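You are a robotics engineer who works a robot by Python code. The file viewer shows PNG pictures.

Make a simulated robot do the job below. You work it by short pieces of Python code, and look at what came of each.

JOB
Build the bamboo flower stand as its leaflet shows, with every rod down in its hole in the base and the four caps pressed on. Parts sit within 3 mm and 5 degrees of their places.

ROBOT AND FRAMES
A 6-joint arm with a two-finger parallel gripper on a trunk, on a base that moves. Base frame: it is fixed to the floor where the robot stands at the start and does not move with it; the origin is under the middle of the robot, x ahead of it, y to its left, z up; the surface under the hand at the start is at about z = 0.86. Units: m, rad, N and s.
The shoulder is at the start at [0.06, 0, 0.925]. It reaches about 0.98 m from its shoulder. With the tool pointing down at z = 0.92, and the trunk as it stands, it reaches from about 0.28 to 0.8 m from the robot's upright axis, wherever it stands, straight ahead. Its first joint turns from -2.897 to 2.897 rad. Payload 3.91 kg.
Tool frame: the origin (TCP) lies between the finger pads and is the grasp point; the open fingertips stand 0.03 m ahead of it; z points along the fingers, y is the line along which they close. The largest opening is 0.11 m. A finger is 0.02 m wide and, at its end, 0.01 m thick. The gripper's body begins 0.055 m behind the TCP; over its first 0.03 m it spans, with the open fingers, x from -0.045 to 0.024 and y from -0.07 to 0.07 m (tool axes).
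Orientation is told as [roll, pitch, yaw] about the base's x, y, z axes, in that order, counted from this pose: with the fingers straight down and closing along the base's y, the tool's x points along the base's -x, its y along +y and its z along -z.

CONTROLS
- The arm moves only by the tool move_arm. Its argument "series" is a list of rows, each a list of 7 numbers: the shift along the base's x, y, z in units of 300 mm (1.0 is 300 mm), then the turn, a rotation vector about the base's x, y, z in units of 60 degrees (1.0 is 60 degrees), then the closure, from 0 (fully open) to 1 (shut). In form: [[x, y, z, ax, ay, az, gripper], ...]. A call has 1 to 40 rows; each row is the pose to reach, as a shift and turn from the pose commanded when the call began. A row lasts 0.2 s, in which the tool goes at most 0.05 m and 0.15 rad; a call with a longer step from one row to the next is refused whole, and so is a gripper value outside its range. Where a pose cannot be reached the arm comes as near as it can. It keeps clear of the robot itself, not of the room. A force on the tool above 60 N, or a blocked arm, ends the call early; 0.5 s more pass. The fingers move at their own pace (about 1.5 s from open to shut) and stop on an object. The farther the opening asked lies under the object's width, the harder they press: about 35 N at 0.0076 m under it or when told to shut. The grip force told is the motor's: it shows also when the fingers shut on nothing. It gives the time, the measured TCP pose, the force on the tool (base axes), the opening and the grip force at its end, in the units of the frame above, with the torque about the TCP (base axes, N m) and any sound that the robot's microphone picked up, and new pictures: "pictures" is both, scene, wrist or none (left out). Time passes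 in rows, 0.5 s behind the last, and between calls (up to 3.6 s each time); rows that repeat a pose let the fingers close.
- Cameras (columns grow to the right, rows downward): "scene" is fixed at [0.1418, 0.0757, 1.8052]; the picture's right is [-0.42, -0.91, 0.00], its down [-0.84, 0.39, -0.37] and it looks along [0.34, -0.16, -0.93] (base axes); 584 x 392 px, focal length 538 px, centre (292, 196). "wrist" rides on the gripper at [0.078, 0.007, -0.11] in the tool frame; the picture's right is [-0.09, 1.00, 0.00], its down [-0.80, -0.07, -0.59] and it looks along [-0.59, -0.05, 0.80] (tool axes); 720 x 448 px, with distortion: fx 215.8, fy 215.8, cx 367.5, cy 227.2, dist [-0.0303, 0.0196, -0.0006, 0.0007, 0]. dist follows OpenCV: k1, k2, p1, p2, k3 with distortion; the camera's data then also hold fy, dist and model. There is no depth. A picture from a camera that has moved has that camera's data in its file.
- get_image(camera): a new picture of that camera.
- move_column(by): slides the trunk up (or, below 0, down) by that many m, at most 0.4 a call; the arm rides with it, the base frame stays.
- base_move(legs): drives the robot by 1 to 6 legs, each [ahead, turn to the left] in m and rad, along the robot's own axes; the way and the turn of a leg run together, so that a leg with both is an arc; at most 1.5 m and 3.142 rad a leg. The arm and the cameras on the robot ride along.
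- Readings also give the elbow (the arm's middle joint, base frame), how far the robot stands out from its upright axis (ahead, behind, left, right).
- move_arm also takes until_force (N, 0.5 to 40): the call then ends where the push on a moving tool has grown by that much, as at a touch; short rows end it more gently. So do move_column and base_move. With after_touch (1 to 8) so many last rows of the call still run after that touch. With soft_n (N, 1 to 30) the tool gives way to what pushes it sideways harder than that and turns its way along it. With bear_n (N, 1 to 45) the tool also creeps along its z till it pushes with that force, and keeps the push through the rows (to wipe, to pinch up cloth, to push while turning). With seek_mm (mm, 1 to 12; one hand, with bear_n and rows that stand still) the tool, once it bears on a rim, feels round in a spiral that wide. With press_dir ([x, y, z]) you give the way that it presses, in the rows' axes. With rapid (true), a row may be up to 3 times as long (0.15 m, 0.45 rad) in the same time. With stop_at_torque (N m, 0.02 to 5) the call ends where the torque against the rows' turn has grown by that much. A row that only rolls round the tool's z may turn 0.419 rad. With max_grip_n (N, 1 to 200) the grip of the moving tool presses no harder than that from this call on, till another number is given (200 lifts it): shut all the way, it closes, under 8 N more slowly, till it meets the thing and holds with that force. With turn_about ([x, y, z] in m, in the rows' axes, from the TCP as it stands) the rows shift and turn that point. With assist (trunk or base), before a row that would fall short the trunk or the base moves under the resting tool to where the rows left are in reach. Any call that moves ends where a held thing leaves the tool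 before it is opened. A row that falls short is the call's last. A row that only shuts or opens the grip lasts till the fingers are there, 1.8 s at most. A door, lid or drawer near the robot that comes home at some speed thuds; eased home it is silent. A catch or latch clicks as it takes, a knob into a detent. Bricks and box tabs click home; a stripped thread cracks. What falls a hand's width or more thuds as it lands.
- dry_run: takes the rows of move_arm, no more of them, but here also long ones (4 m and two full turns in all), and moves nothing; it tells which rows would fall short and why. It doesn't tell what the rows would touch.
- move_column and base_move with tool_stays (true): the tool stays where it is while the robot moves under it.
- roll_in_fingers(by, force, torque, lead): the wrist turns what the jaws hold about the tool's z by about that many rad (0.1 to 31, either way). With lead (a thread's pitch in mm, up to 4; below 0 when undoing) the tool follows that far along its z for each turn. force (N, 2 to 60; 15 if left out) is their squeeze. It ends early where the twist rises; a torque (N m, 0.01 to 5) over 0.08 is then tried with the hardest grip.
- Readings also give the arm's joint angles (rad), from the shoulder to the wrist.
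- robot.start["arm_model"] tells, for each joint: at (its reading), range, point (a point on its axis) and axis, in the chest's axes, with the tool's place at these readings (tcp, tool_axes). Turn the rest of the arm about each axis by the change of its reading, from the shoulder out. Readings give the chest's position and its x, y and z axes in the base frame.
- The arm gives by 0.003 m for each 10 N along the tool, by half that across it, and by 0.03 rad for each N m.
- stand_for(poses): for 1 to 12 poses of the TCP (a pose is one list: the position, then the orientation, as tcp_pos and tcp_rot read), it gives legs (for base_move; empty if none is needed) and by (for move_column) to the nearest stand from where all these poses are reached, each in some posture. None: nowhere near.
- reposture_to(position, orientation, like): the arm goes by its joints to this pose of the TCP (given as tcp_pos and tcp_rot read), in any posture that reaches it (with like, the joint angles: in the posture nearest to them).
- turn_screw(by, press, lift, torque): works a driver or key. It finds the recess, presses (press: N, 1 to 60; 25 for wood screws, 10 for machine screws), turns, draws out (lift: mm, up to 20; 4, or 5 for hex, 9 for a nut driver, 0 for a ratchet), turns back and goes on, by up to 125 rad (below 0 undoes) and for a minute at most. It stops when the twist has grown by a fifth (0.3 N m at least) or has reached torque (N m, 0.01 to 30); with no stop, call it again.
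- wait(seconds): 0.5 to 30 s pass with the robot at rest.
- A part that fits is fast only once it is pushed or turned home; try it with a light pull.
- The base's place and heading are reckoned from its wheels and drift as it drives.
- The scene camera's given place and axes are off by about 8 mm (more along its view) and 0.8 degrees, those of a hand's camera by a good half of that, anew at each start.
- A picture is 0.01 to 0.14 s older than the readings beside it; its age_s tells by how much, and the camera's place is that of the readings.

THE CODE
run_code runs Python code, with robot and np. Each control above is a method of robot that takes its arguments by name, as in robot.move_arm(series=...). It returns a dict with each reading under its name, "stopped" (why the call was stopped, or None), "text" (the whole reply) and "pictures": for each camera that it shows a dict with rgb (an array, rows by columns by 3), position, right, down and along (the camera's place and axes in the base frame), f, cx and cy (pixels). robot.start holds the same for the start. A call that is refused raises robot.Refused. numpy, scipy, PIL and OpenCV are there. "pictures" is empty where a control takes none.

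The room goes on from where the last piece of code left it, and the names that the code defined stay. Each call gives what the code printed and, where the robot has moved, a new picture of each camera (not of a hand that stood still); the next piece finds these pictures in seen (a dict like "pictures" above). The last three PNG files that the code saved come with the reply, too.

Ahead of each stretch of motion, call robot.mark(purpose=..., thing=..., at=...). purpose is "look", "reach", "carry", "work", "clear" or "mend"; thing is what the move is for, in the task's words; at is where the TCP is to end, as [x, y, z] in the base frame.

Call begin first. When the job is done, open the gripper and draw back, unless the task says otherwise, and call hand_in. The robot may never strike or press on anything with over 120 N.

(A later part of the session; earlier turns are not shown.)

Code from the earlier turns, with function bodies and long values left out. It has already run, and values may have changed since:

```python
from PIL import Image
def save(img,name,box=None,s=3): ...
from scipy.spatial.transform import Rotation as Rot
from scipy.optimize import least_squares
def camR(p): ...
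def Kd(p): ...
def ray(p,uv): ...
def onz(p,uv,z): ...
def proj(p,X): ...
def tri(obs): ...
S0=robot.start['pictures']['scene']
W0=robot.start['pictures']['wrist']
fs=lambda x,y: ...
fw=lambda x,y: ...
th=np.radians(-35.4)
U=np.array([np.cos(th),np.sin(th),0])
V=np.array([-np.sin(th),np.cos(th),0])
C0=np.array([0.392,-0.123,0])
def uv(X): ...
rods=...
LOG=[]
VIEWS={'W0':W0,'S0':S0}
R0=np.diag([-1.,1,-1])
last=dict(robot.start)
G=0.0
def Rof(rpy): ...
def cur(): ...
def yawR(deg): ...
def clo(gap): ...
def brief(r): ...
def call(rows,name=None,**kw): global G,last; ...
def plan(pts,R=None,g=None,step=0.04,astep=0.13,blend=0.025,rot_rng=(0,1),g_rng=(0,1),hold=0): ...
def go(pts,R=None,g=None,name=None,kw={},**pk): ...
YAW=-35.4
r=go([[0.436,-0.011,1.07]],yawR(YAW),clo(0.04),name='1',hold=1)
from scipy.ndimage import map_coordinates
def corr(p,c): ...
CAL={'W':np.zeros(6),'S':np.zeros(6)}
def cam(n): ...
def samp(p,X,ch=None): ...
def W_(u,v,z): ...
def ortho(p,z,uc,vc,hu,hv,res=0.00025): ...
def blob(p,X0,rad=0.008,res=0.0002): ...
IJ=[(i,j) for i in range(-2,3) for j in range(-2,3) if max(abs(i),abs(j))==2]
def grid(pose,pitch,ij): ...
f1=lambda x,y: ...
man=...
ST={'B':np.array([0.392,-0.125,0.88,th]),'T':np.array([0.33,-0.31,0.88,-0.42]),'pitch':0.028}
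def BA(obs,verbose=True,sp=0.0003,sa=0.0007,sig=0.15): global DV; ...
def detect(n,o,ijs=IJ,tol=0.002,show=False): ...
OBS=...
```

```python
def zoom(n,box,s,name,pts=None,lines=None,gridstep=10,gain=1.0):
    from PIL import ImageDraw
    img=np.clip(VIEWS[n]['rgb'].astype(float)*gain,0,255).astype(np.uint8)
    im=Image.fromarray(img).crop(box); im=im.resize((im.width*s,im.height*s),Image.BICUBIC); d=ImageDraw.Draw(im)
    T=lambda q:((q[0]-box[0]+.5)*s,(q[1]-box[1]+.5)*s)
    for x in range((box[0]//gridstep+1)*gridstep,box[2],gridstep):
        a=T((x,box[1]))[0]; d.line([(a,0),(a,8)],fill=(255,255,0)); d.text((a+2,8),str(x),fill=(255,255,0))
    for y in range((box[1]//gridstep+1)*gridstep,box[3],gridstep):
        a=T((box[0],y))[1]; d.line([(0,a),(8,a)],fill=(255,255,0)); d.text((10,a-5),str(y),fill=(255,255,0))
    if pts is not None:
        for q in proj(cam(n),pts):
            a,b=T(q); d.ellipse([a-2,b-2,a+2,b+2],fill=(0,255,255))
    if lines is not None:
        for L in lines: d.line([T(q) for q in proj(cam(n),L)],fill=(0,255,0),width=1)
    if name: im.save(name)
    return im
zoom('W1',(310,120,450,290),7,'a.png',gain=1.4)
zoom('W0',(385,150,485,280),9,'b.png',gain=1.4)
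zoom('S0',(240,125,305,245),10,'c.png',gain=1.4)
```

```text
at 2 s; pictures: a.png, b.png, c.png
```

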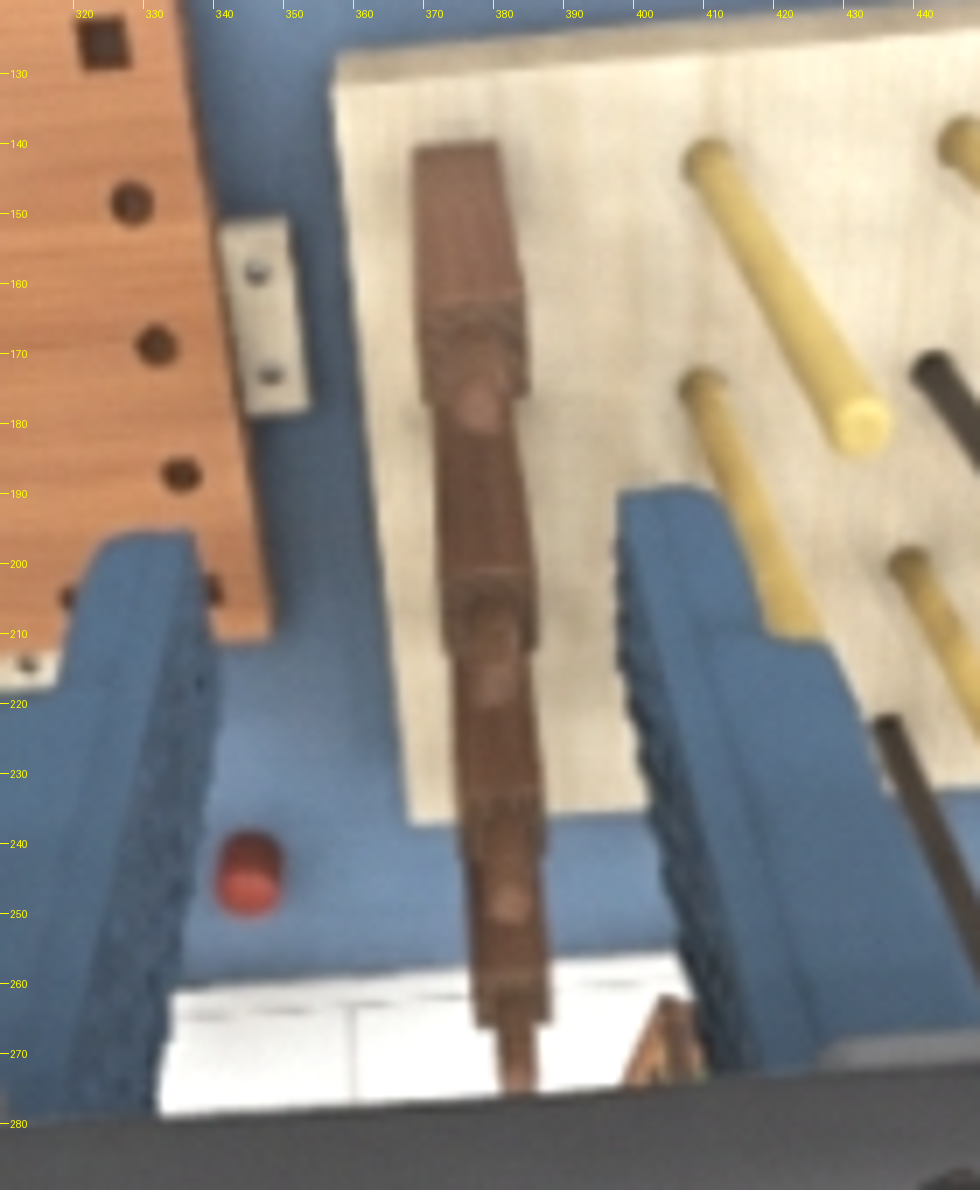

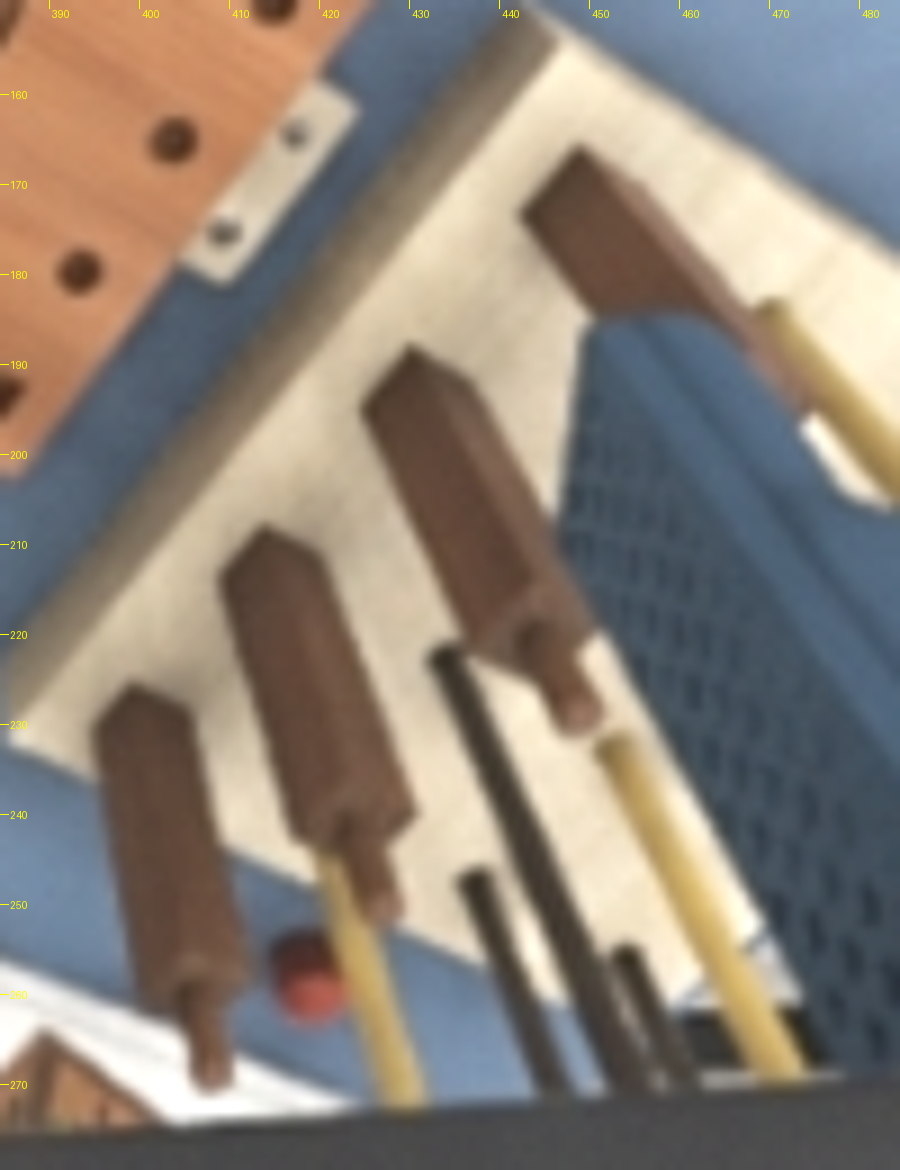

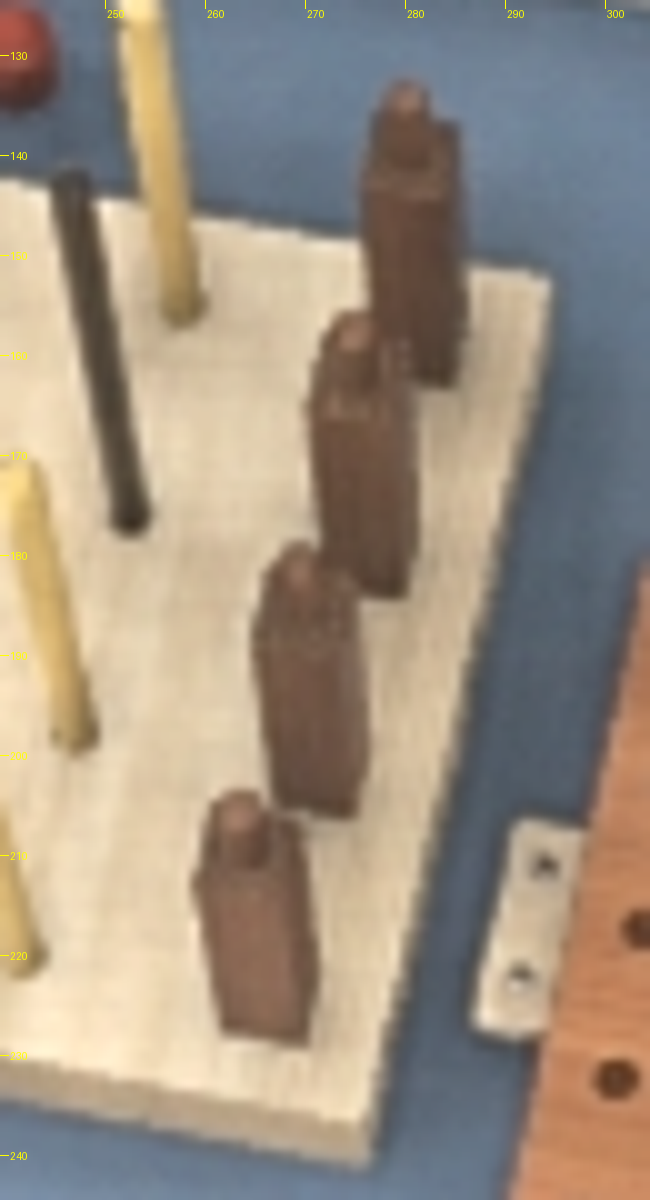

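```python
def zp(box,s): return lambda x,y:(box[0]+x/s-.5,box[1]+y/s-.5)
a=zp((310,120),7);b=zp((385,150),9);c=zp((240,125),10)
def T_(label,**o):
    X,r=tri([(cam(n),px) for n,px in o.items()]); print(label,X,'uv',uv(X)[0],r); return X
T_('pin1',W1=a(479,408),S0=c(238,812))
T_('pin2',W1=a(493,685),S0=c(299,565),W0=b(579,716))
T_('pin3',W1=a(510,905),S0=c(352,333),W0=b(383,908))
T_('pin4',S0=c(405,100),W0=b(212,1076))
T_('p1 foot NR',W1=a(413,148),S0=c(309,1046),W0=b(581,143))
T_('p1 foot NL',W1=a(497,141),S0=c(221,1036))
T_('p1 sh NR',W1=a(420,306),S0=c(302,893))
T_('p1 sh NL',W1=a(523,295),S0=c(194,882))
T_('p2 sh FR',W1=a(443,652),W0=b(467,650))
T_('p2 sh NR',W1=a(441,572),W0=b(535,578))
T_('rack NR',W1=a(332,94),W0=b(560,43),S0=c(376,1130))
T_('rack FR',W1=a(410,827),W0=b(8,742),S0=c(553,279))
T_('table NL',W1=f1(1201,79),W0=fw(1450,615),S0=fs(12,673))
T_('cap far',W1=a(250,891),W0=fw(726,801))
T_('tube top',W0=fw(524,931),S1=(190+922/5-.4,621/5-.4))
# fingertips in tool frame
def toolR(p): return Rof(p['rot']).as_matrix()@R0
p=cam('W1'); Rt=toolR(p); print('cam in tool',Rt.T@(p['position']-p['tcp']))
for px in [a(193,531),a(618,492)]:
    X=onz(p,px,p['tcp'][2]-0.03)[0]; print('tip',Rt.T@(X-p['tcp']))
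p=cam('W0');p['tcp']=np.array(robot.start['tcp_pos']);p['rot']=np.array(robot.start['tcp_rot']);Rt=toolR(p)
VIEWS['W0']['tcp']=p['tcp'];VIEWS['W0']['rot']=p['rot']
for px in [b(587,320),fw(485,701)]:
    X=onz(p,px,p['tcp'][2]-0.03)[0]; print('tip',Rt.T@(X-p['tcp']))
```

```text
pin1 [ 0.4408 -0.0039  0.9954] uv [-0.0292  0.1253  0.9954] [0.0003, 0.0003]
pin2 [ 0.4785 -0.0311  0.991 ] uv [0.0173 0.125  0.991 ] [0.0001, 0.0002, 0.0002]
pin3 [ 0.5147 -0.0567  0.9906] uv [0.0616 0.1252 0.9906] [0.0005, 0.0007, 0.0004]
pin4 [ 0.5518 -0.0829  0.9899] uv [0.107  0.1252 0.9899] [0.0005, 0.0005]
p1 foot NR [ 0.4314 -0.0073  0.8921] uv [-0.0349  0.1172  0.8921] [0.0007, 0.0008, 0.0002]
p1 foot NL [0.443  0.0047 0.8816] uv [-0.0324  0.1336  0.8816] [0.0002, 0.0002]
p1 sh NR [ 0.4408 -0.0131  0.9432] uv [-0.0238  0.1179  0.9432] [0.0003, 0.0003]
p1 sh NL [0.4411 0.0052 0.9702] uv [-0.0342  0.133   0.9702] [0.0, 0.0]
p2 sh FR [ 0.4804 -0.0418  0.9696] uv [0.025  0.1174 0.9696] [0.0004, 0.0004]
p2 sh NR [ 0.4686 -0.0325  0.9689] uv [0.01   0.1182 0.9689] [0.0001, 0.0001]
rack NR [ 0.4142 -0.0124  0.8892] uv [-0.046   0.103   0.8892] [0.0013, 0.0006, 0.0017]
rack FR [ 0.5535 -0.1115  0.8914] uv [0.125  0.1029 0.8914] [0.0003, 0.0002, 0.0004]
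table NL [0.4797 0.2075 0.8623] uv [-0.12    0.3202  0.8623] [0.0006, 0.0006, 0.0009]
cap far [ 0.5525 -0.1668  0.8752] uv [0.1562 0.0573 0.8752] [0.0003, 0.0003]
tube top [ 0.4838 -0.2235  1.0342] uv [ 0.1331 -0.0288  1.0342] [0.0, 0.0]
cam in tool [ 0.0811  0.0062 -0.1093]
tip [ 0.0083 -0.0224  0.0301]
tip [0.0088 0.0215 0.03  ]
tip [0.0085 0.0579 0.03  ]
tip [ 0.0077 -0.0602  0.03  ]
at 2 s; pictures: none, as the robot has not moved
```

```python
def toolpt(n,px,ax=0,val=0.01):
    p=cam(n);Rt=toolR(p);o=Rt.T@(p['position']-p['tcp']);v=Rt.T@ray(p,px)[0]
    return o+v*(val-o[ax])/v[ax]
for px in [(618,492),(700,487),(720,505),(765,637),(828,642),(900,785),(980,935),(760,1070),(700,850)]:
    print(px,toolpt('W1',a(*px)))
print(toolpt('W1',f1(987,597)))
T_('L13 top',W1=a(862,426),S0=fs(343,429))
T_('L11 top',W1=f1(1196,379),S0=fs(121,386),W0=fw(1408,890))
T_('D22 top',W1=f1(1069,511),S0=fs(251,288))
zoom('W1',(380,170,520,300),8,'a.png',gain=1.4)
zoom('W0',(200,180,320,300),8,'b.png',gain=1.4)
zoom('S1',(205,150,285,240),10,'c.png',gain=1.4)
```

```text
(618, 492) [0.01   0.0213 0.0276]
(700, 487) [0.01   0.0294 0.0272]
(720, 505) [0.01   0.0307 0.0231]
(765, 637) [ 0.01    0.0305 -0.0009]
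(828, 642) [ 0.01    0.0354 -0.0024]
(900, 785) [ 0.01    0.0363 -0.022 ]
(980, 935) [ 0.01    0.0373 -0.038 ]
(760, 1070) [ 0.01    0.0212 -0.0481]
(700, 850) [ 0.01    0.0208 -0.0276]
[ 0.01    0.0337 -0.0485]
L13 top [0.4695 0.0328 1.0062] uv [-0.0271  0.1719  1.0062] [0.0003, 0.0003]
L11 top [0.5236 0.1084 1.0063] uv [-0.0268  0.2649  1.0063] [0.0001, 0.0007, 0.0006]
D22 top [0.5341 0.0448 1.0254] uv [0.0187 0.2191 1.0254] [0.0002, 0.0002]
at 2 s; pictures: a.png, b.png, c.png
```

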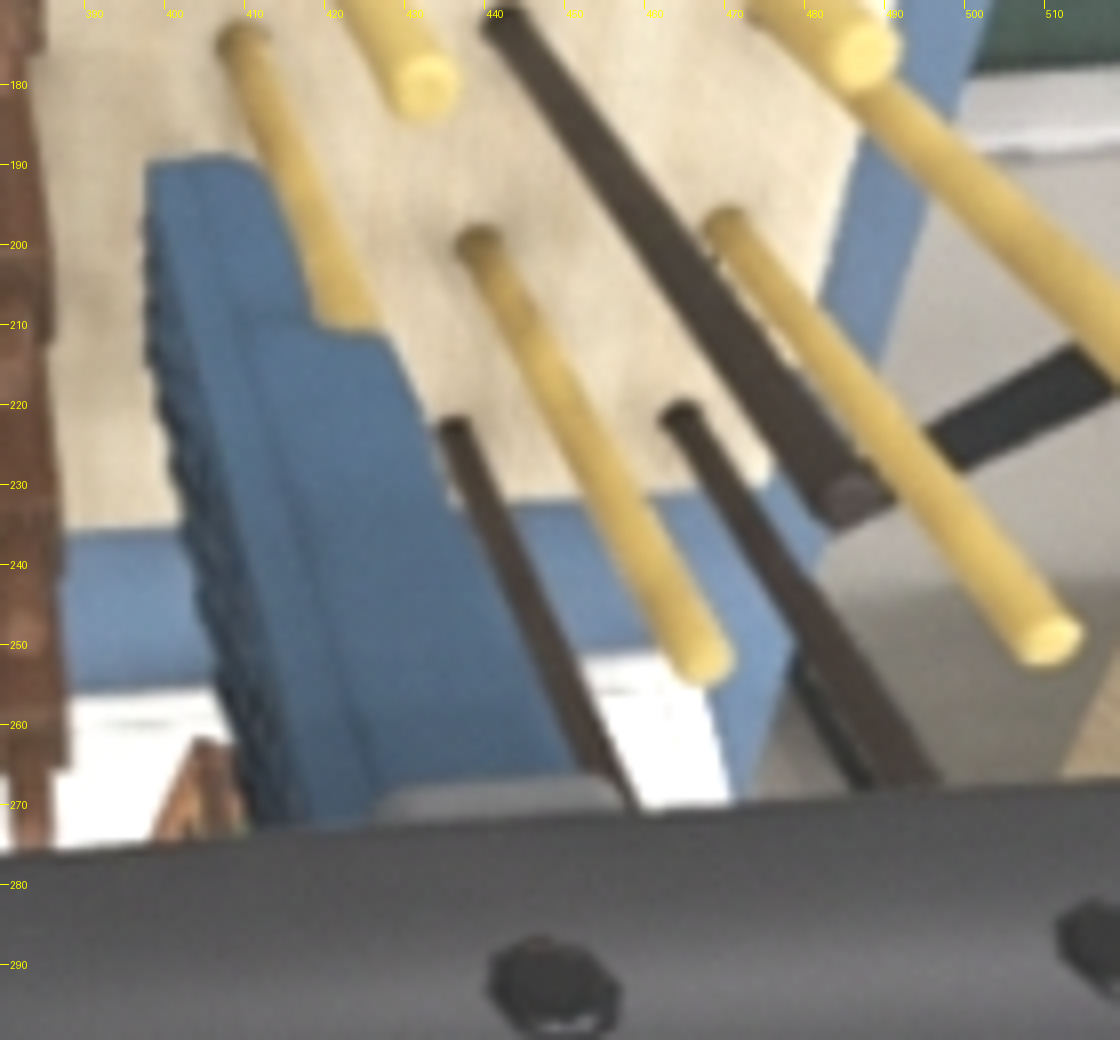

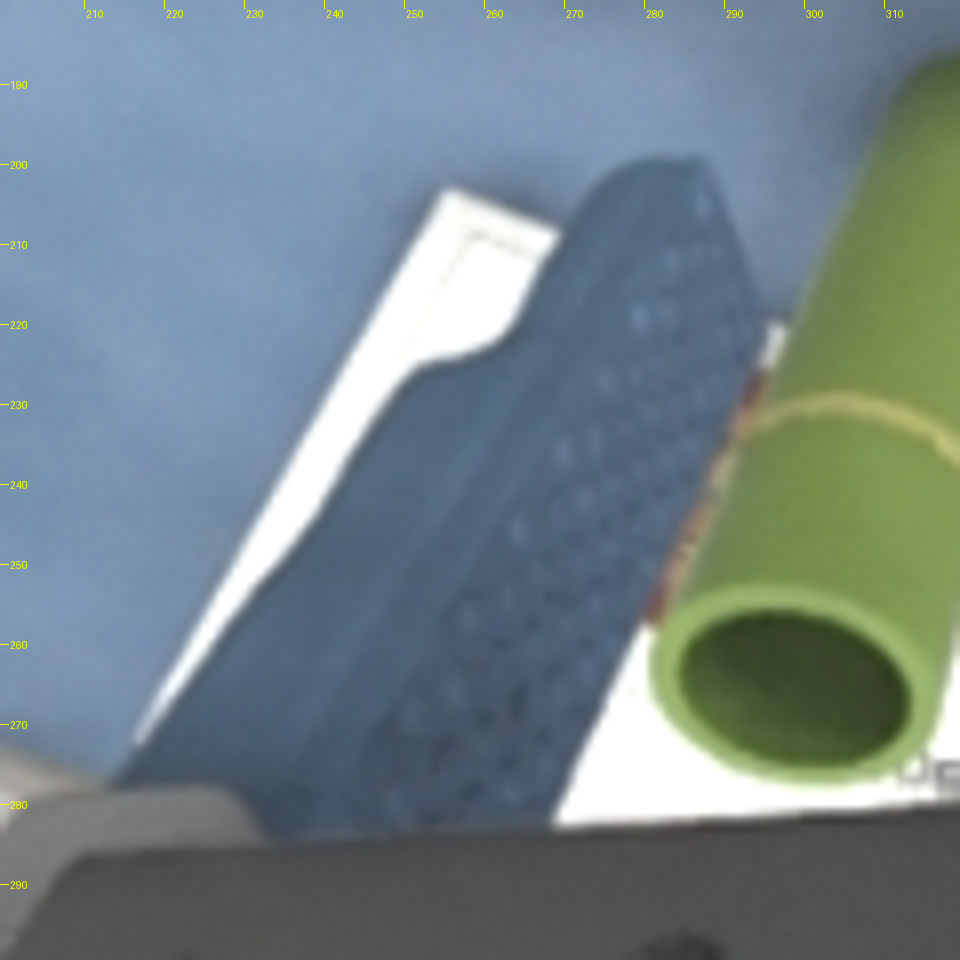

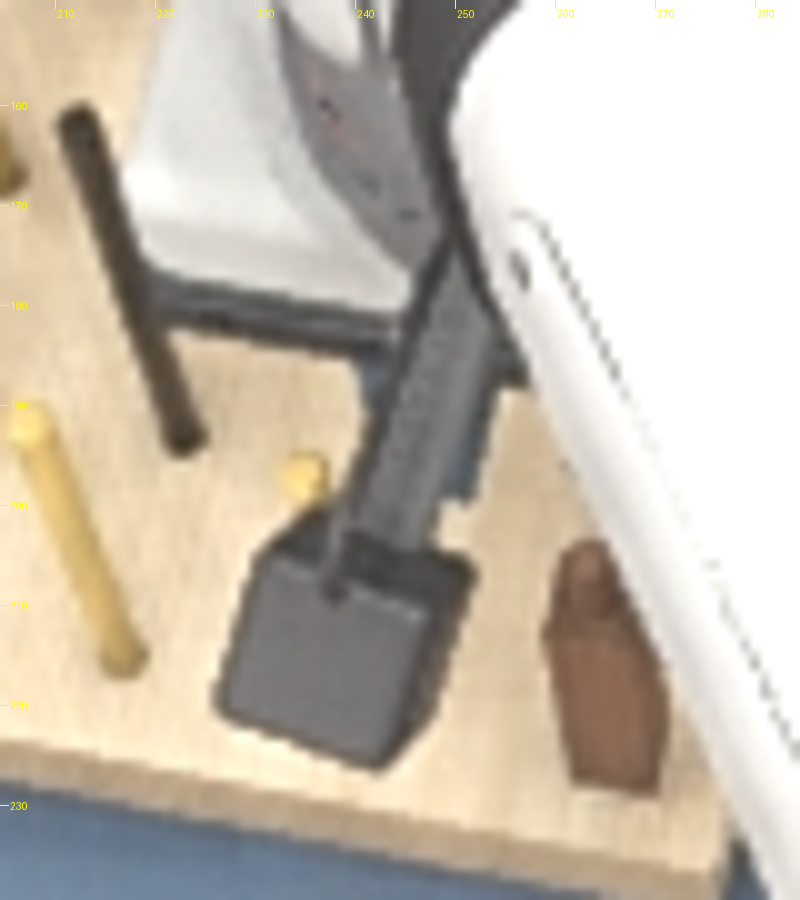

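```python
YAW=-35.9
r=go([W_(-0.028,0.1253,1.035),W_(-0.028,0.1253,0.976)],yawR(YAW),clo(0.032),name='2',hold=1,step=0.03,g_rng=(0,0.4))
new=detect('W2','B')+detect('W2','T')+detect('S2','B')+detect('S2','T')
OBS+=new; BA(OBS)
zoom('W2',(290,120,450,290),7,'a.png',gain=1.4)
```

```text
t 3.0 pos [0.4427, -0.006, 0.9759] uv [-0.0264  0.1247  0.9759] rot [-0.002, 0.003, -0.624] F [-0.4, -0.6, 0.6] T [0.02, 0.01, 0.03] gap 0.0324 gf 0.0 stopped None
    ["joints allow a turn about the tool's z of: [2.269, -3.491]"]
W [-0.0007 -0.002  -0.0001 -0.0034  0.0019  0.0046] sd [0.0015 0.002  0.0025 0.0008 0.0027 0.0037]
S [-0.0022 -0.0066 -0.0097 -0.0078 -0.0046 -0.0083]
pitch 0.029191779277008695 0.00010203901953375327
B [ 0.3969 -0.1227  0.8793 -0.6263] -35.89 uv [0.0038 0.0031 0.8793] sd [0.001  0.0011 0.0032 0.0045]
T [ 0.3311 -0.3027  0.8894 -0.4018] -23.02 uv [ 0.0545 -0.1818  0.8894] sd [0.0013 0.0014 0.0032 0.0045]
{('W0', 'B'): (15, 0.09), ('W0', 'T'): (16, 0.05), ('W1', 'B'): (14, 0.08), ('W1', 'T'): (16, 0.05), ('S0', 'B'): (8, 0.06), ('S0', 'T'): (9, 0.04), ('S1', 'B'): (6, 0.05), ('S1', 'T'): (16, 0.04), ('W2', 'B'): (13, 0.08), ('W2', 'T'): (16, 0.05), ('S2', 'B'): (7, 0.06), ('S2', 'T'): (16, 0.04)}
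view shifts mm/mrad {'W0': [-0.0, -0.2, 0.3, 0.3, 0.4, -0.3], 'W1': [-0.0, 0.1, -0.4, 0.0, -0.1, -0.7], 'W2': [0.0, 0.1, 0.1, -0.4, -0.3, 1.2]}
at 3 s; pictures: scene, wrist, a.png
```

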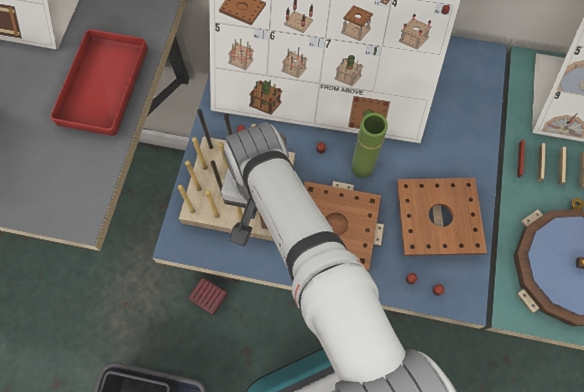

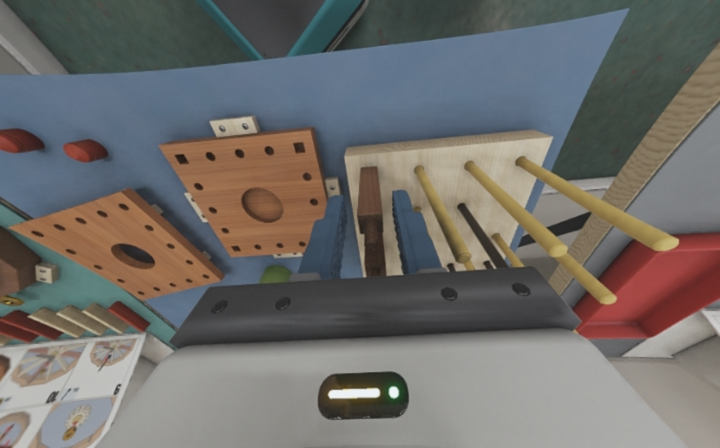

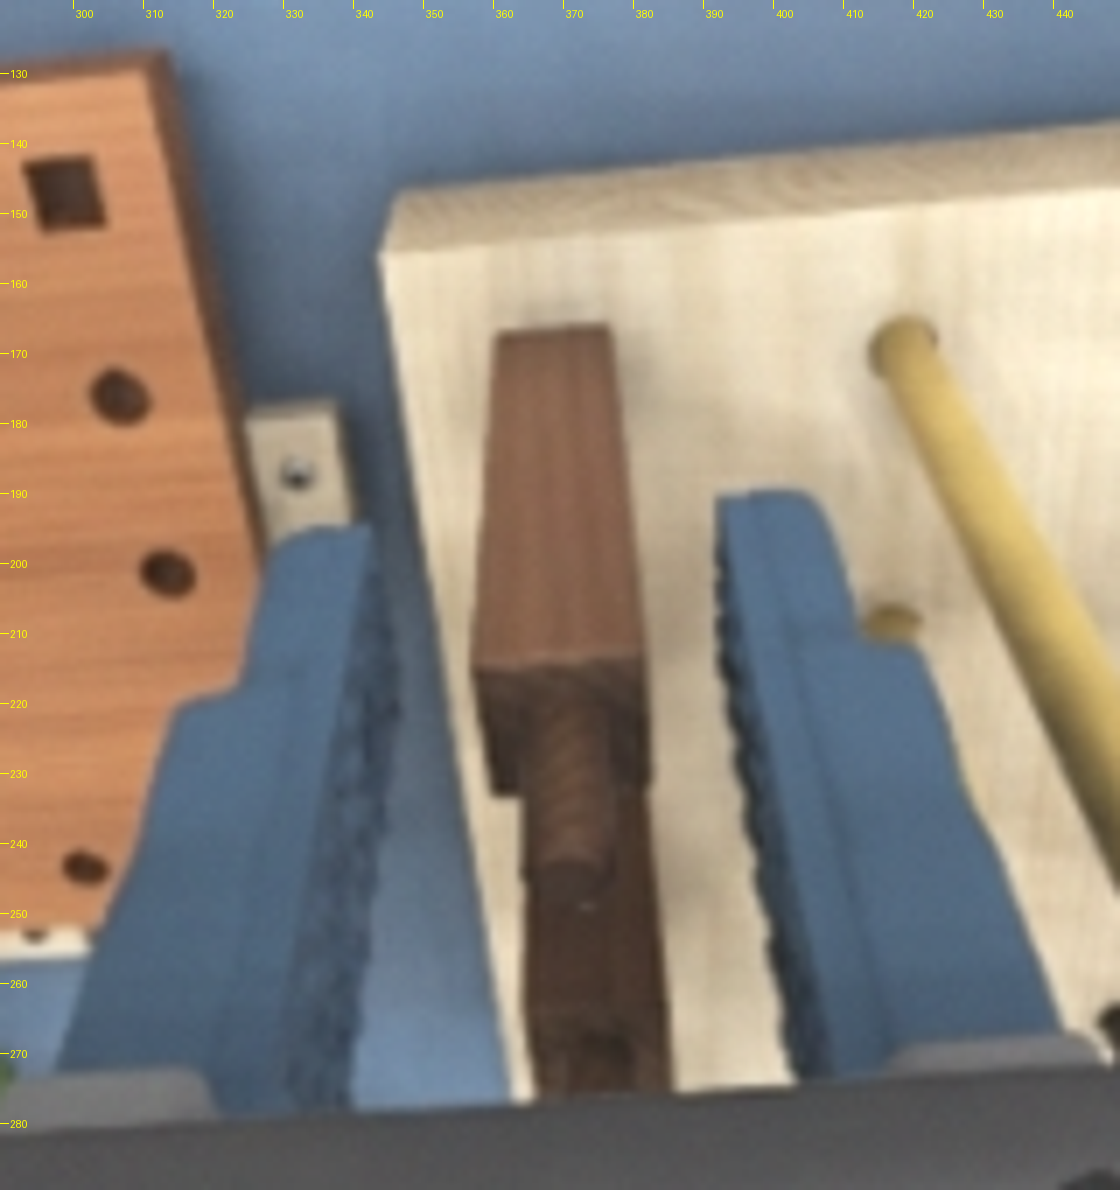

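```python
d=zp((290,120),7)
for lab,o in {'foot NR':dict(W2=d(496,331),W1=a(413,148),W0=b(581,143)),'foot NL':dict(W2=d(610,323),W1=a(497,141)),
 'sh NR':dict(W2=d(470,667),W1=a(420,306)),'sh NL':dict(W2=d(644,652),W1=a(523,295)),'sh FR':dict(W2=d(492,798),W1=a(424,404)),'sh FL':dict(W2=d(654,785),W1=a(530,395)),
 'pin':dict(W2=d(570,890),W1=a(479,408))}.items():
    X=T_(lab,**o); p=cam('W2'); print('    tool',toolR(p).T@(X-p['tcp']))
for px in [(371,524),(716,496),(283,1050),(828,1020)]: print(toolpt('W2',d(*px)))
print(VIEWS['W2']['position'],VIEWS['W2']['tcp'])
for n in ['W0','W1','W2']:
    p=VIEWS[n]; print(toolR(p).T@(p['position']-p['tcp']), (toolR(p).T@camR(p)).ravel())
```

```text
foot NR [ 0.4326 -0.0071  0.8922] uv [-0.0341  0.118   0.8922] [0.0005, 0.0004, 0.0002]
    tool [ 0.0073 -0.0066  0.0837]
foot NL [0.4428 0.0044 0.8874] uv [-0.0324  0.1332  0.8874] [0.0001, 0.0001]
    tool [0.0057 0.0086 0.0885]
sh NR [ 0.4335 -0.0077  0.9707] uv [-0.0329  0.118   0.9707] [0.0005, 0.0005]
    tool [ 0.0064 -0.0068  0.0052]
sh NL [0.4424 0.0045 0.97  ] uv [-0.0328  0.1332  0.97  ] [0.0001, 0.0001]
    tool [0.0064 0.0084 0.0059]
sh FR [ 0.4454 -0.0165  0.971 ] uv [-0.0182  0.1178  0.971 ] [0.0, 0.0]
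    tool [-0.0083 -0.0069  0.0049]
sh FL [ 0.4545 -0.0038  0.9708] uv [-0.0181  0.1334  0.9708] [0.0, 0.0]
    tool [-0.0083  0.0087  0.0051]
pin [ 0.4422 -0.0045  0.9958] uv [-0.0278  0.1256  0.9958] [0.0001, 0.0001]
    tool [ 0.0014  0.0008 -0.0199]
[ 0.01   -0.0178  0.028 ]
[0.01   0.0172 0.0279]
[ 0.01   -0.0172 -0.043 ]
[ 0.01    0.0175 -0.0434]
[0.3824 0.0456 1.0864] [ 0.4427 -0.006   0.9759]
[ 0.0778  0.0061 -0.1117] [-0.0895 -0.8016 -0.5912  0.996  -0.0708 -0.0548  0.0021 -0.5937  0.8047]
[ 0.0782  0.0066 -0.1106] [-0.0879 -0.8001 -0.5934  0.9961 -0.0692 -0.0541  0.0022 -0.5959  0.8031]
[ 0.0794  0.0064 -0.1103] [-0.0869 -0.801  -0.5923  0.9962 -0.0696 -0.0521  0.0005 -0.5946  0.804 ]
at 3 s; pictures: none, as the robot has not moved
```

```python
def mount():
    ts=[];Rs=[]
    for n,p in VIEWS.items():
        if n[0]=='W': ts.append(toolR(p).T@(p['position']-p['tcp'])); Rs.append(toolR(p).T@camR(p))
    return np.mean(ts,0),Rot.from_matrix(Rs).mean().as_matrix(),np.std(ts,0)
MT,MR,sd=mount(); print(MT,sd)
def tcpcam(p):
    Rt=camR(p)@MR.T; return np.array(p['position'])-Rt@MT,Rot.from_matrix(Rt@R0)
t1=np.array([0.436,-0.011,1.07]);t2=W_(-0.028,0.1253,0.976)
sh=[np.zeros(3),t1-VIEWS['W0']['tcp']]; sh.append(sh[1]+t2-VIEWS['W1']['tcp'])
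for n,s in zip(['W0','W1','W2'],sh):
    X,R=tcpcam(VIEWS[n]); print(n,'cam-derived - shift',X-s,R.as_euler('xyz'),'read - shift',VIEWS[n]['tcp']-s,VIEWS[n]['rot'])
r=robot.get_image(camera='wrist'); print(r.keys()); p=r['pictures']['wrist']; print({k:v for k,v in p.items() if k!='rgb'}); print(np.abs(p['rgb'].astype(int)-VIEWS['W2']['rgb']).mean())
print({k:v for k,v in VIEWS['W2'].items() if k!='rgb'})
print({k:v for k,v in seen['wrist'].items() if k!='rgb'})
```

```text
[ 0.0785  0.0064 -0.1108] [0.0007 0.0002 0.0006]
W0 cam-derived - shift [ 0.3792 -0.1288  1.1076] [-0.0004  0.0003 -0.0014] read - shift [ 0.3787 -0.1284  1.1069] [ 0.    -0.001  0.   ]
W1 cam-derived - shift [ 0.3792 -0.1282  1.106 ] [-0.0028  0.0016 -0.6158] read - shift [ 0.3788 -0.1281  1.1062] [-0.002  0.003 -0.616]
W2 cam-derived - shift [ 0.3791 -0.1287  1.1055] [-0.0009  0.0031 -0.6228] read - shift [ 0.3797 -0.1295  1.1061] [-0.002  0.003 -0.624]
dict_keys(['stopped', 'text', 'taken', 'pictures'])
{'position': array([0.3824, 0.0456, 1.0864]), 'right': array([ 0.6526,  0.7577, -0.0027]), 'down': array([ 0.6115, -0.5246,  0.5923]), 'along': array([ 0.4473, -0.3882, -0.8057]), 'f': 215.8, 'cx': 367.5, 'cy': 227.2, 'fy': 215.8, 'dist': array([-0.0303,  0.0196, -0.0006,  0.0007,  0.    ]), 'model': 'radial', 'age_s': 0.118}
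3.7718905009920634
{'position': array([0.3824, 0.0456, 1.0864]), 'right': array([ 0.6526,  0.7577, -0.0027]), 'down': array([ 0.6115, -0.5246,  0.5923]), 'along': array([ 0.4473, -0.3882, -0.8057]), 'f': 215.8, 'cx': 367.5, 'cy': 227.2, 'fy': 215.8, 'dist': array([-0.0303,  0.0196, -0.0006,  0.0007,  0.    ]), 'model': 'radial', 'age_s': 0.118, 'tcp': array([ 0.4427, -0.006 ,  0.9759]), 'rot': array([-0.002,  0.003, -0.624]), 'gap': 0.0324}
{'position': array([0.3824, 0.0456, 1.0864]), 'right': array([ 0.6526,  0.7577, -0.0027]), 'down': array([ 0.6115, -0.5246,  0.5923]), 'along': array([ 0.4473, -0.3882, -0.8057]), 'f': 215.8, 'cx': 367.5, 'cy': 227.2, 'fy': 215.8, 'dist': array([-0.0303,  0.0196, -0.0006,  0.0007,  0.    ]), 'model': 'radial', 'age_s': 0.118}
at 3 s; pictures: none, as the robot has not moved
```

```python
def cur():
    p=last['pictures'].get('wrist') if last.get('pictures') else None
    if p is not None: return tcpcam(p)
    return np.array(last['tcp_pos'],float),Rof(last['tcp_rot'])
def hcat(ims,name=None):
    ims=[i if isinstance(i,Image.Image) else Image.fromarray(i) for i in ims]
    o=Image.new('RGB',(sum(i.width for i in ims)+4*len(ims),max(i.height for i in ims)));x=0
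    for i in ims: o.paste(i,(x,0)); x+=i.width+4
    if name: o.save(name)
    return o
def orth(n,z,uc,vc,hu,hv,res=0.0001,gain=1.3,tick=0.005,marks=()):
    from PIL import ImageDraw
    im=Image.fromarray(np.clip(ortho(cam(n),z,uc,vc,hu,hv,res)*gain,0,255).astype(np.uint8)); d=ImageDraw.Draw(im)
    for k in range(int(np.ceil((vc-hv)/tick)),int((vc+hv)/tick)+1):
        x=(vc+hv-k*tick)/res; d.line([(x,0),(x,8)],fill=(255,255,0)); d.text((x+2,8),'%d'%round(k*tick*1000),fill=(255,255,0))
    for k in range(int(np.ceil((uc-hu)/tick)),int((uc+hu)/tick)+1):
        y=(uc+hu-k*tick)/res; d.line([(0,y),(8,y)],fill=(255,255,0)); d.text((10,y-5),'%d'%round(k*tick*1000),fill=(255,255,0))
    for (u,v,r) in marks:
        x=(vc+hv-v)/res;y=(uc+hu-u)/res;rr=r/res; d.ellipse([x-rr,y-rr,x+rr,y+rr],outline=(0,255,255)); d.point((x,y),fill=(0,255,255))
    d.text((im.width-40,im.height-14),n,fill=(255,255,0))
    return im
hcat([orth(n,1.035,0.133,-0.029,0.03,0.03,marks=[(0.133,-0.029,0.02)]) for n in ['W0','S2']],'a.png')
print(uv(grid(ST['B'],ST['pitch'],[(2,-2),(2,2),(-2,-2),(-2,2)])))
```

```text
[[ 0.0617 -0.0558  0.8793]
 [ 0.0627  0.061   0.8793]
 [-0.055  -0.0548  0.8793]
 [-0.0541  0.062   0.8793]]
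at 3 s; pictures: a.png
```

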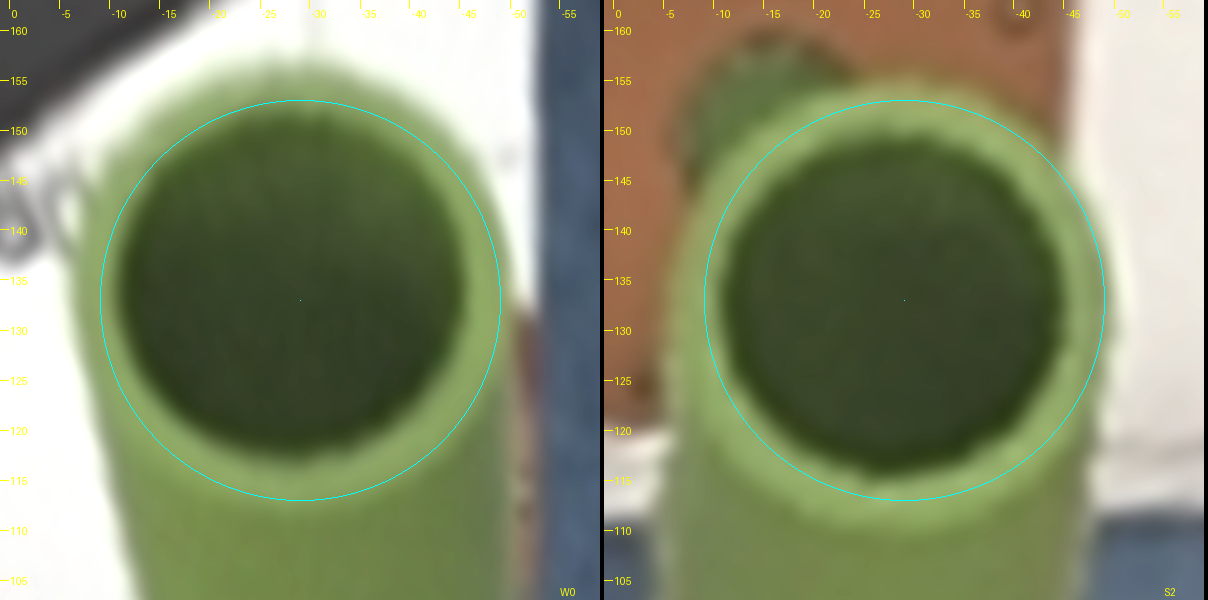

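```python
def rel(d,g=None,rv=(0,0,0)): return list(np.array(d,float)/0.3)+list(np.array(rv,float)/np.radians(60))+[G if g is None else g]
s=0.0009*V
r=call([rel(s,clo(0.026)),rel(s,1),rel(s,1)],'3',pictures='both')
print(uv(cur()[0]),cur()[1].as_euler('xyz'))
zoom('W3',(290,120,450,290),7,'a.png',gain=1.4)
```

```text
t 4.2 pos [0.4429, -0.0056, 0.9763] uv [-0.0265  0.1252  0.9763] rot [-0.002, 0.002, -0.631] F [-0.5, 0.0, -0.9] T [0.03, 0.0, -0.02] gap 0.015 gf 35.7 stopped None
    ['mean force: [-0.09, 0.36, -0.14]', "joints allow a turn about the tool's z of: [2.269, -3.491]"]
[[-0.0281  0.1258  0.9763]] [ 0.0013  0.0032 -0.6313]
at 4 s; pictures: scene, wrist, a.png
```

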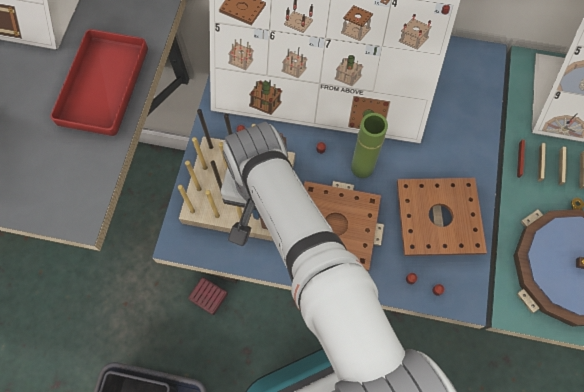

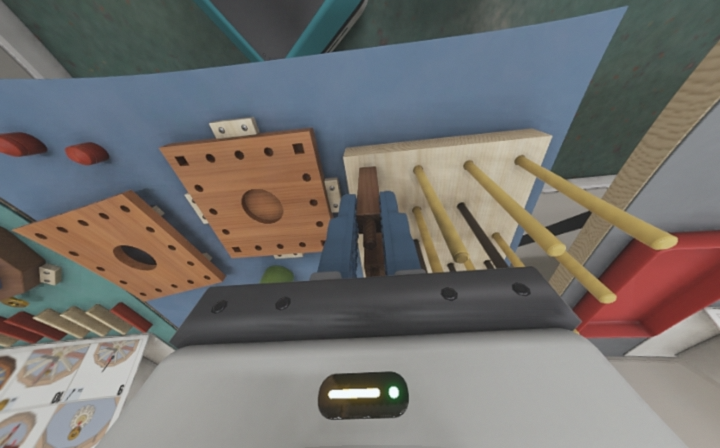

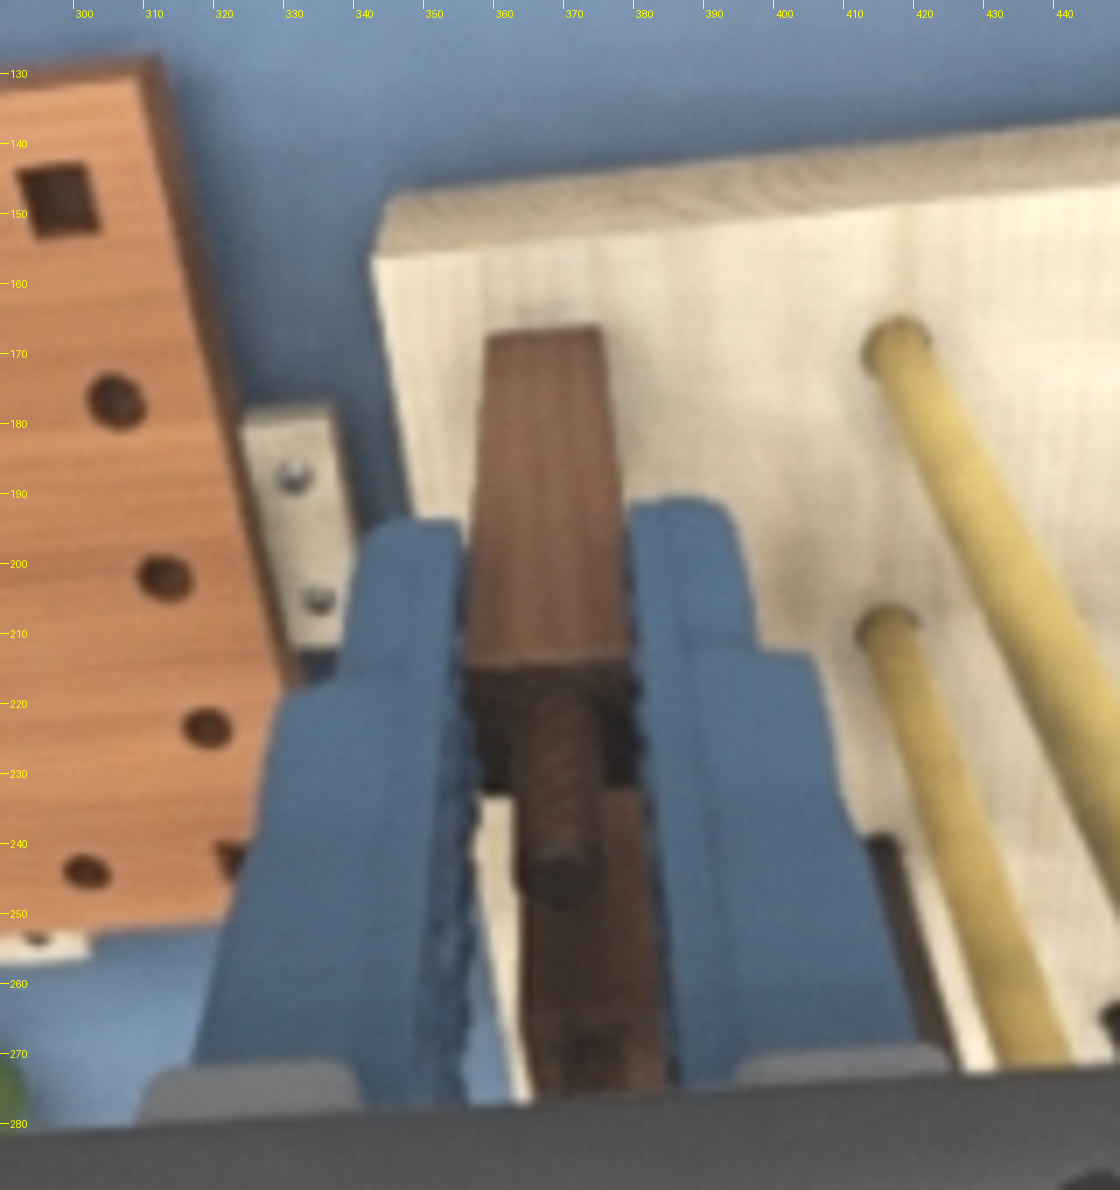

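```python
def hole(ij,o='B'): return grid(ST[o],ST['pitch'],ij)[0]
def at(X,z): return np.array([X[0],X[1],z])
Z=np.array([0,0,1.])
off=0.002*U-0.0002*V
H=hole((-2,-2)); p0=cur()[0]
robot.mark(purpose='carry',thing='first post',at=list(at(H-off,0.966)))
r=go([p0+0.04*Z,at(H-off,1.016),at(H-off,0.99)],yawR(YAW),name='4',hold=1,blend=0.018,rot_rng=(0.2,0.8))
print(uv(cur()[0]),cur()[1].as_euler('xyz'))
def upd(n,objs='BT',**k):
    global OBS
    for o in objs: OBS+=detect('W'+n,o)
    BA(OBS,**k)
upd('4')
zoom('W4',(320,130,430,260),9,'a.png',gain=1.4)
```

```text
t 6.3 pos [0.3146, -0.1354, 0.9902] uv [-0.0559 -0.0549  0.9902] rot [0.001, -0.001, -0.624] F [-0.2, -0.3, -0.5] T [0.01, -0.01, 0.01] gap 0.015 gf 35.6 stopped None
    ["joints allow a turn about the tool's z of: [2.793, -3.142]"]
[[-0.0557 -0.0562  0.9907]] [ 0.0028 -0.0027 -0.6241]
W [-0.001  -0.0016  0.0002 -0.0035  0.0025  0.0026] sd [0.0009 0.0018 0.0024 0.0007 0.0015 0.0019]
S [-0.0013 -0.0072 -0.0087 -0.0079 -0.0053 -0.0102]
pitch 0.029139535937842794 5.5893820644925734e-05
B [ 0.3973 -0.1231  0.8801 -0.6241] -35.76 uv [0.0043 0.003  0.8801] sd [0.0007 0.0008 0.003  0.0024]
T [ 0.3319 -0.3029  0.8903 -0.3999] -22.91 uv [ 0.0553 -0.1815  0.8903] sd [0.0009 0.0009 0.003  0.0024]
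{('W0', 'B'): (15, 0.08), ('W0', 'T'): (16, 0.05), ('W1', 'B'): (14, 0.09), ('W1', 'T'): (16, 0.05), ('S0', 'B'): (8, 0.06), ('S0', 'T'): (9, 0.04), ('S1', 'B'): (6, 0.05), ('S1', 'T'): (16, 0.04), ('W2', 'B'): (13, 0.08), ('W2', 'T'): (16, 0.04), ('S2', 'B'): (7, 0.06), ('S2', 'T'): (16, 0.05), ('W4', 'B'): (9, 0.1), ('W4', 'T'): (9, 0.06)}
view shifts mm/mrad {'W0': [0.0, -0.1, 0.1, 0.2, 0.5, -0.2], 'W1': [-0.0, 0.2, -0.5, -0.0, -0.1, -0.6], 'W2': [-0.1, 0.3, -0.1, -0.5, -0.3, 1.3], 'W4': [0.1, -0.4, 0.5, 0.2, -0.1, -0.2]}
at 6 s; pictures: scene, wrist, a.png
```

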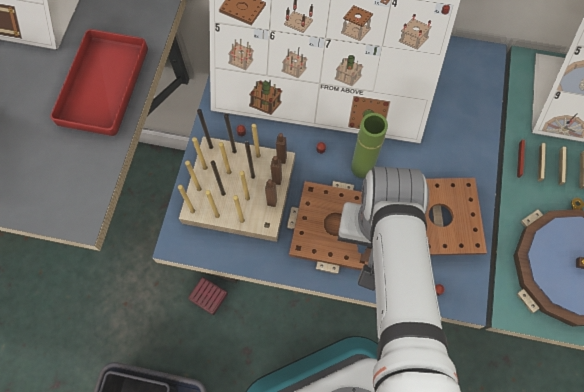

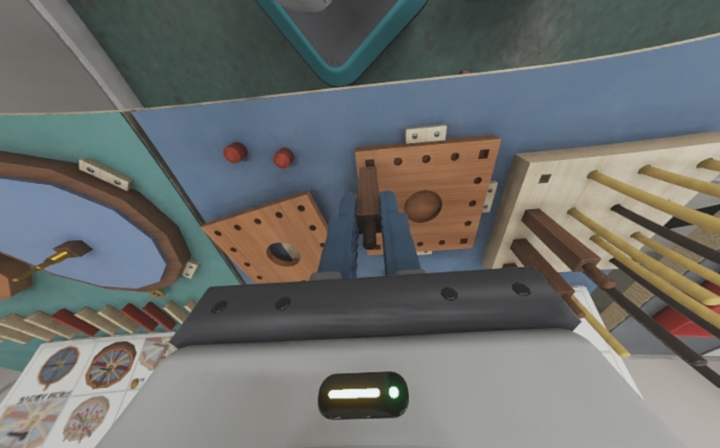

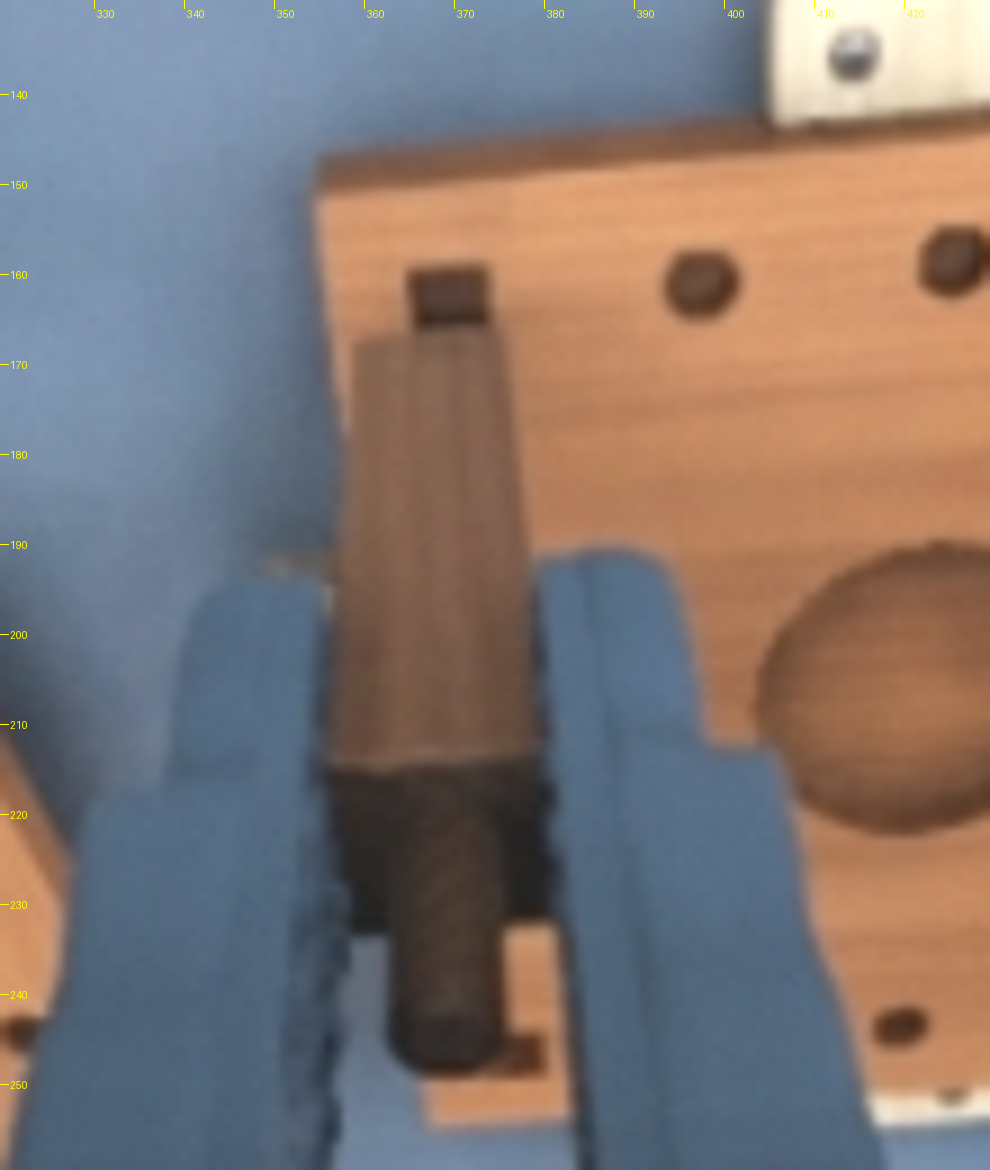

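```python
def camf(n):
    p=cam(n)
    return corr(p,DV[n]) if n in DV else p
upd('3',verbose=False)
def blobx(n,X0,**k):
    p=camf(n); X,d,c=blob(p,X0,**k); return proj(p,X)[0],d,c
o=[]
for n in ['W4','S4']:
    q,dd,cc=blobx(n,W_(-0.0265,0.1256,0.891),rad=0.01); o.append((camf(n),q)); print(n,q,dd,cc)
RH,res_=tri(o); print('rack hole',uv(RH),res_)
def incam(n,X): p=camf(n); return camR(p).T@(X-p['position'])
def fromcam(n,Y): p=camf(n); return camR(p)@Y+p['position']
TEN=incam('W3',RH); 
X=fromcam('W4',TEN); H=hole((-2,-2)); print('tenon now',uv(X),'hole',uv(H),'err',(H-X)@U,(H-X)@V)
hcat([orth('W3',RH[2],-0.026,0.1256,0.02,0.02,marks=[(*uv(RH)[0,:2],0.0045)]),orth('W4',X[2],-0.054,-0.055,0.02,0.02,marks=[(*uv(X)[0,:2],0.0045)]),orth('W4',RH[2],-0.026,0.1256,0.02,0.02,marks=[(*uv(RH)[0,:2],0.0045)])],'a.png')
```

```text
W4 [544.3392 178.2464] 0.011023980703562706 0.6149976699189309
S4 [266.6133 224.6843] 0.010872002183325631 0.5016464126910123
rack hole [[-0.0262  0.1249  0.8925]] [0.0001, 0.0001]
tenon now [[-0.0537 -0.0567  0.9065]] hole [[-0.0542 -0.0547  0.8804]] err -0.0004701759454792917 0.0019955965427942033
at 6 s; pictures: a.png
```

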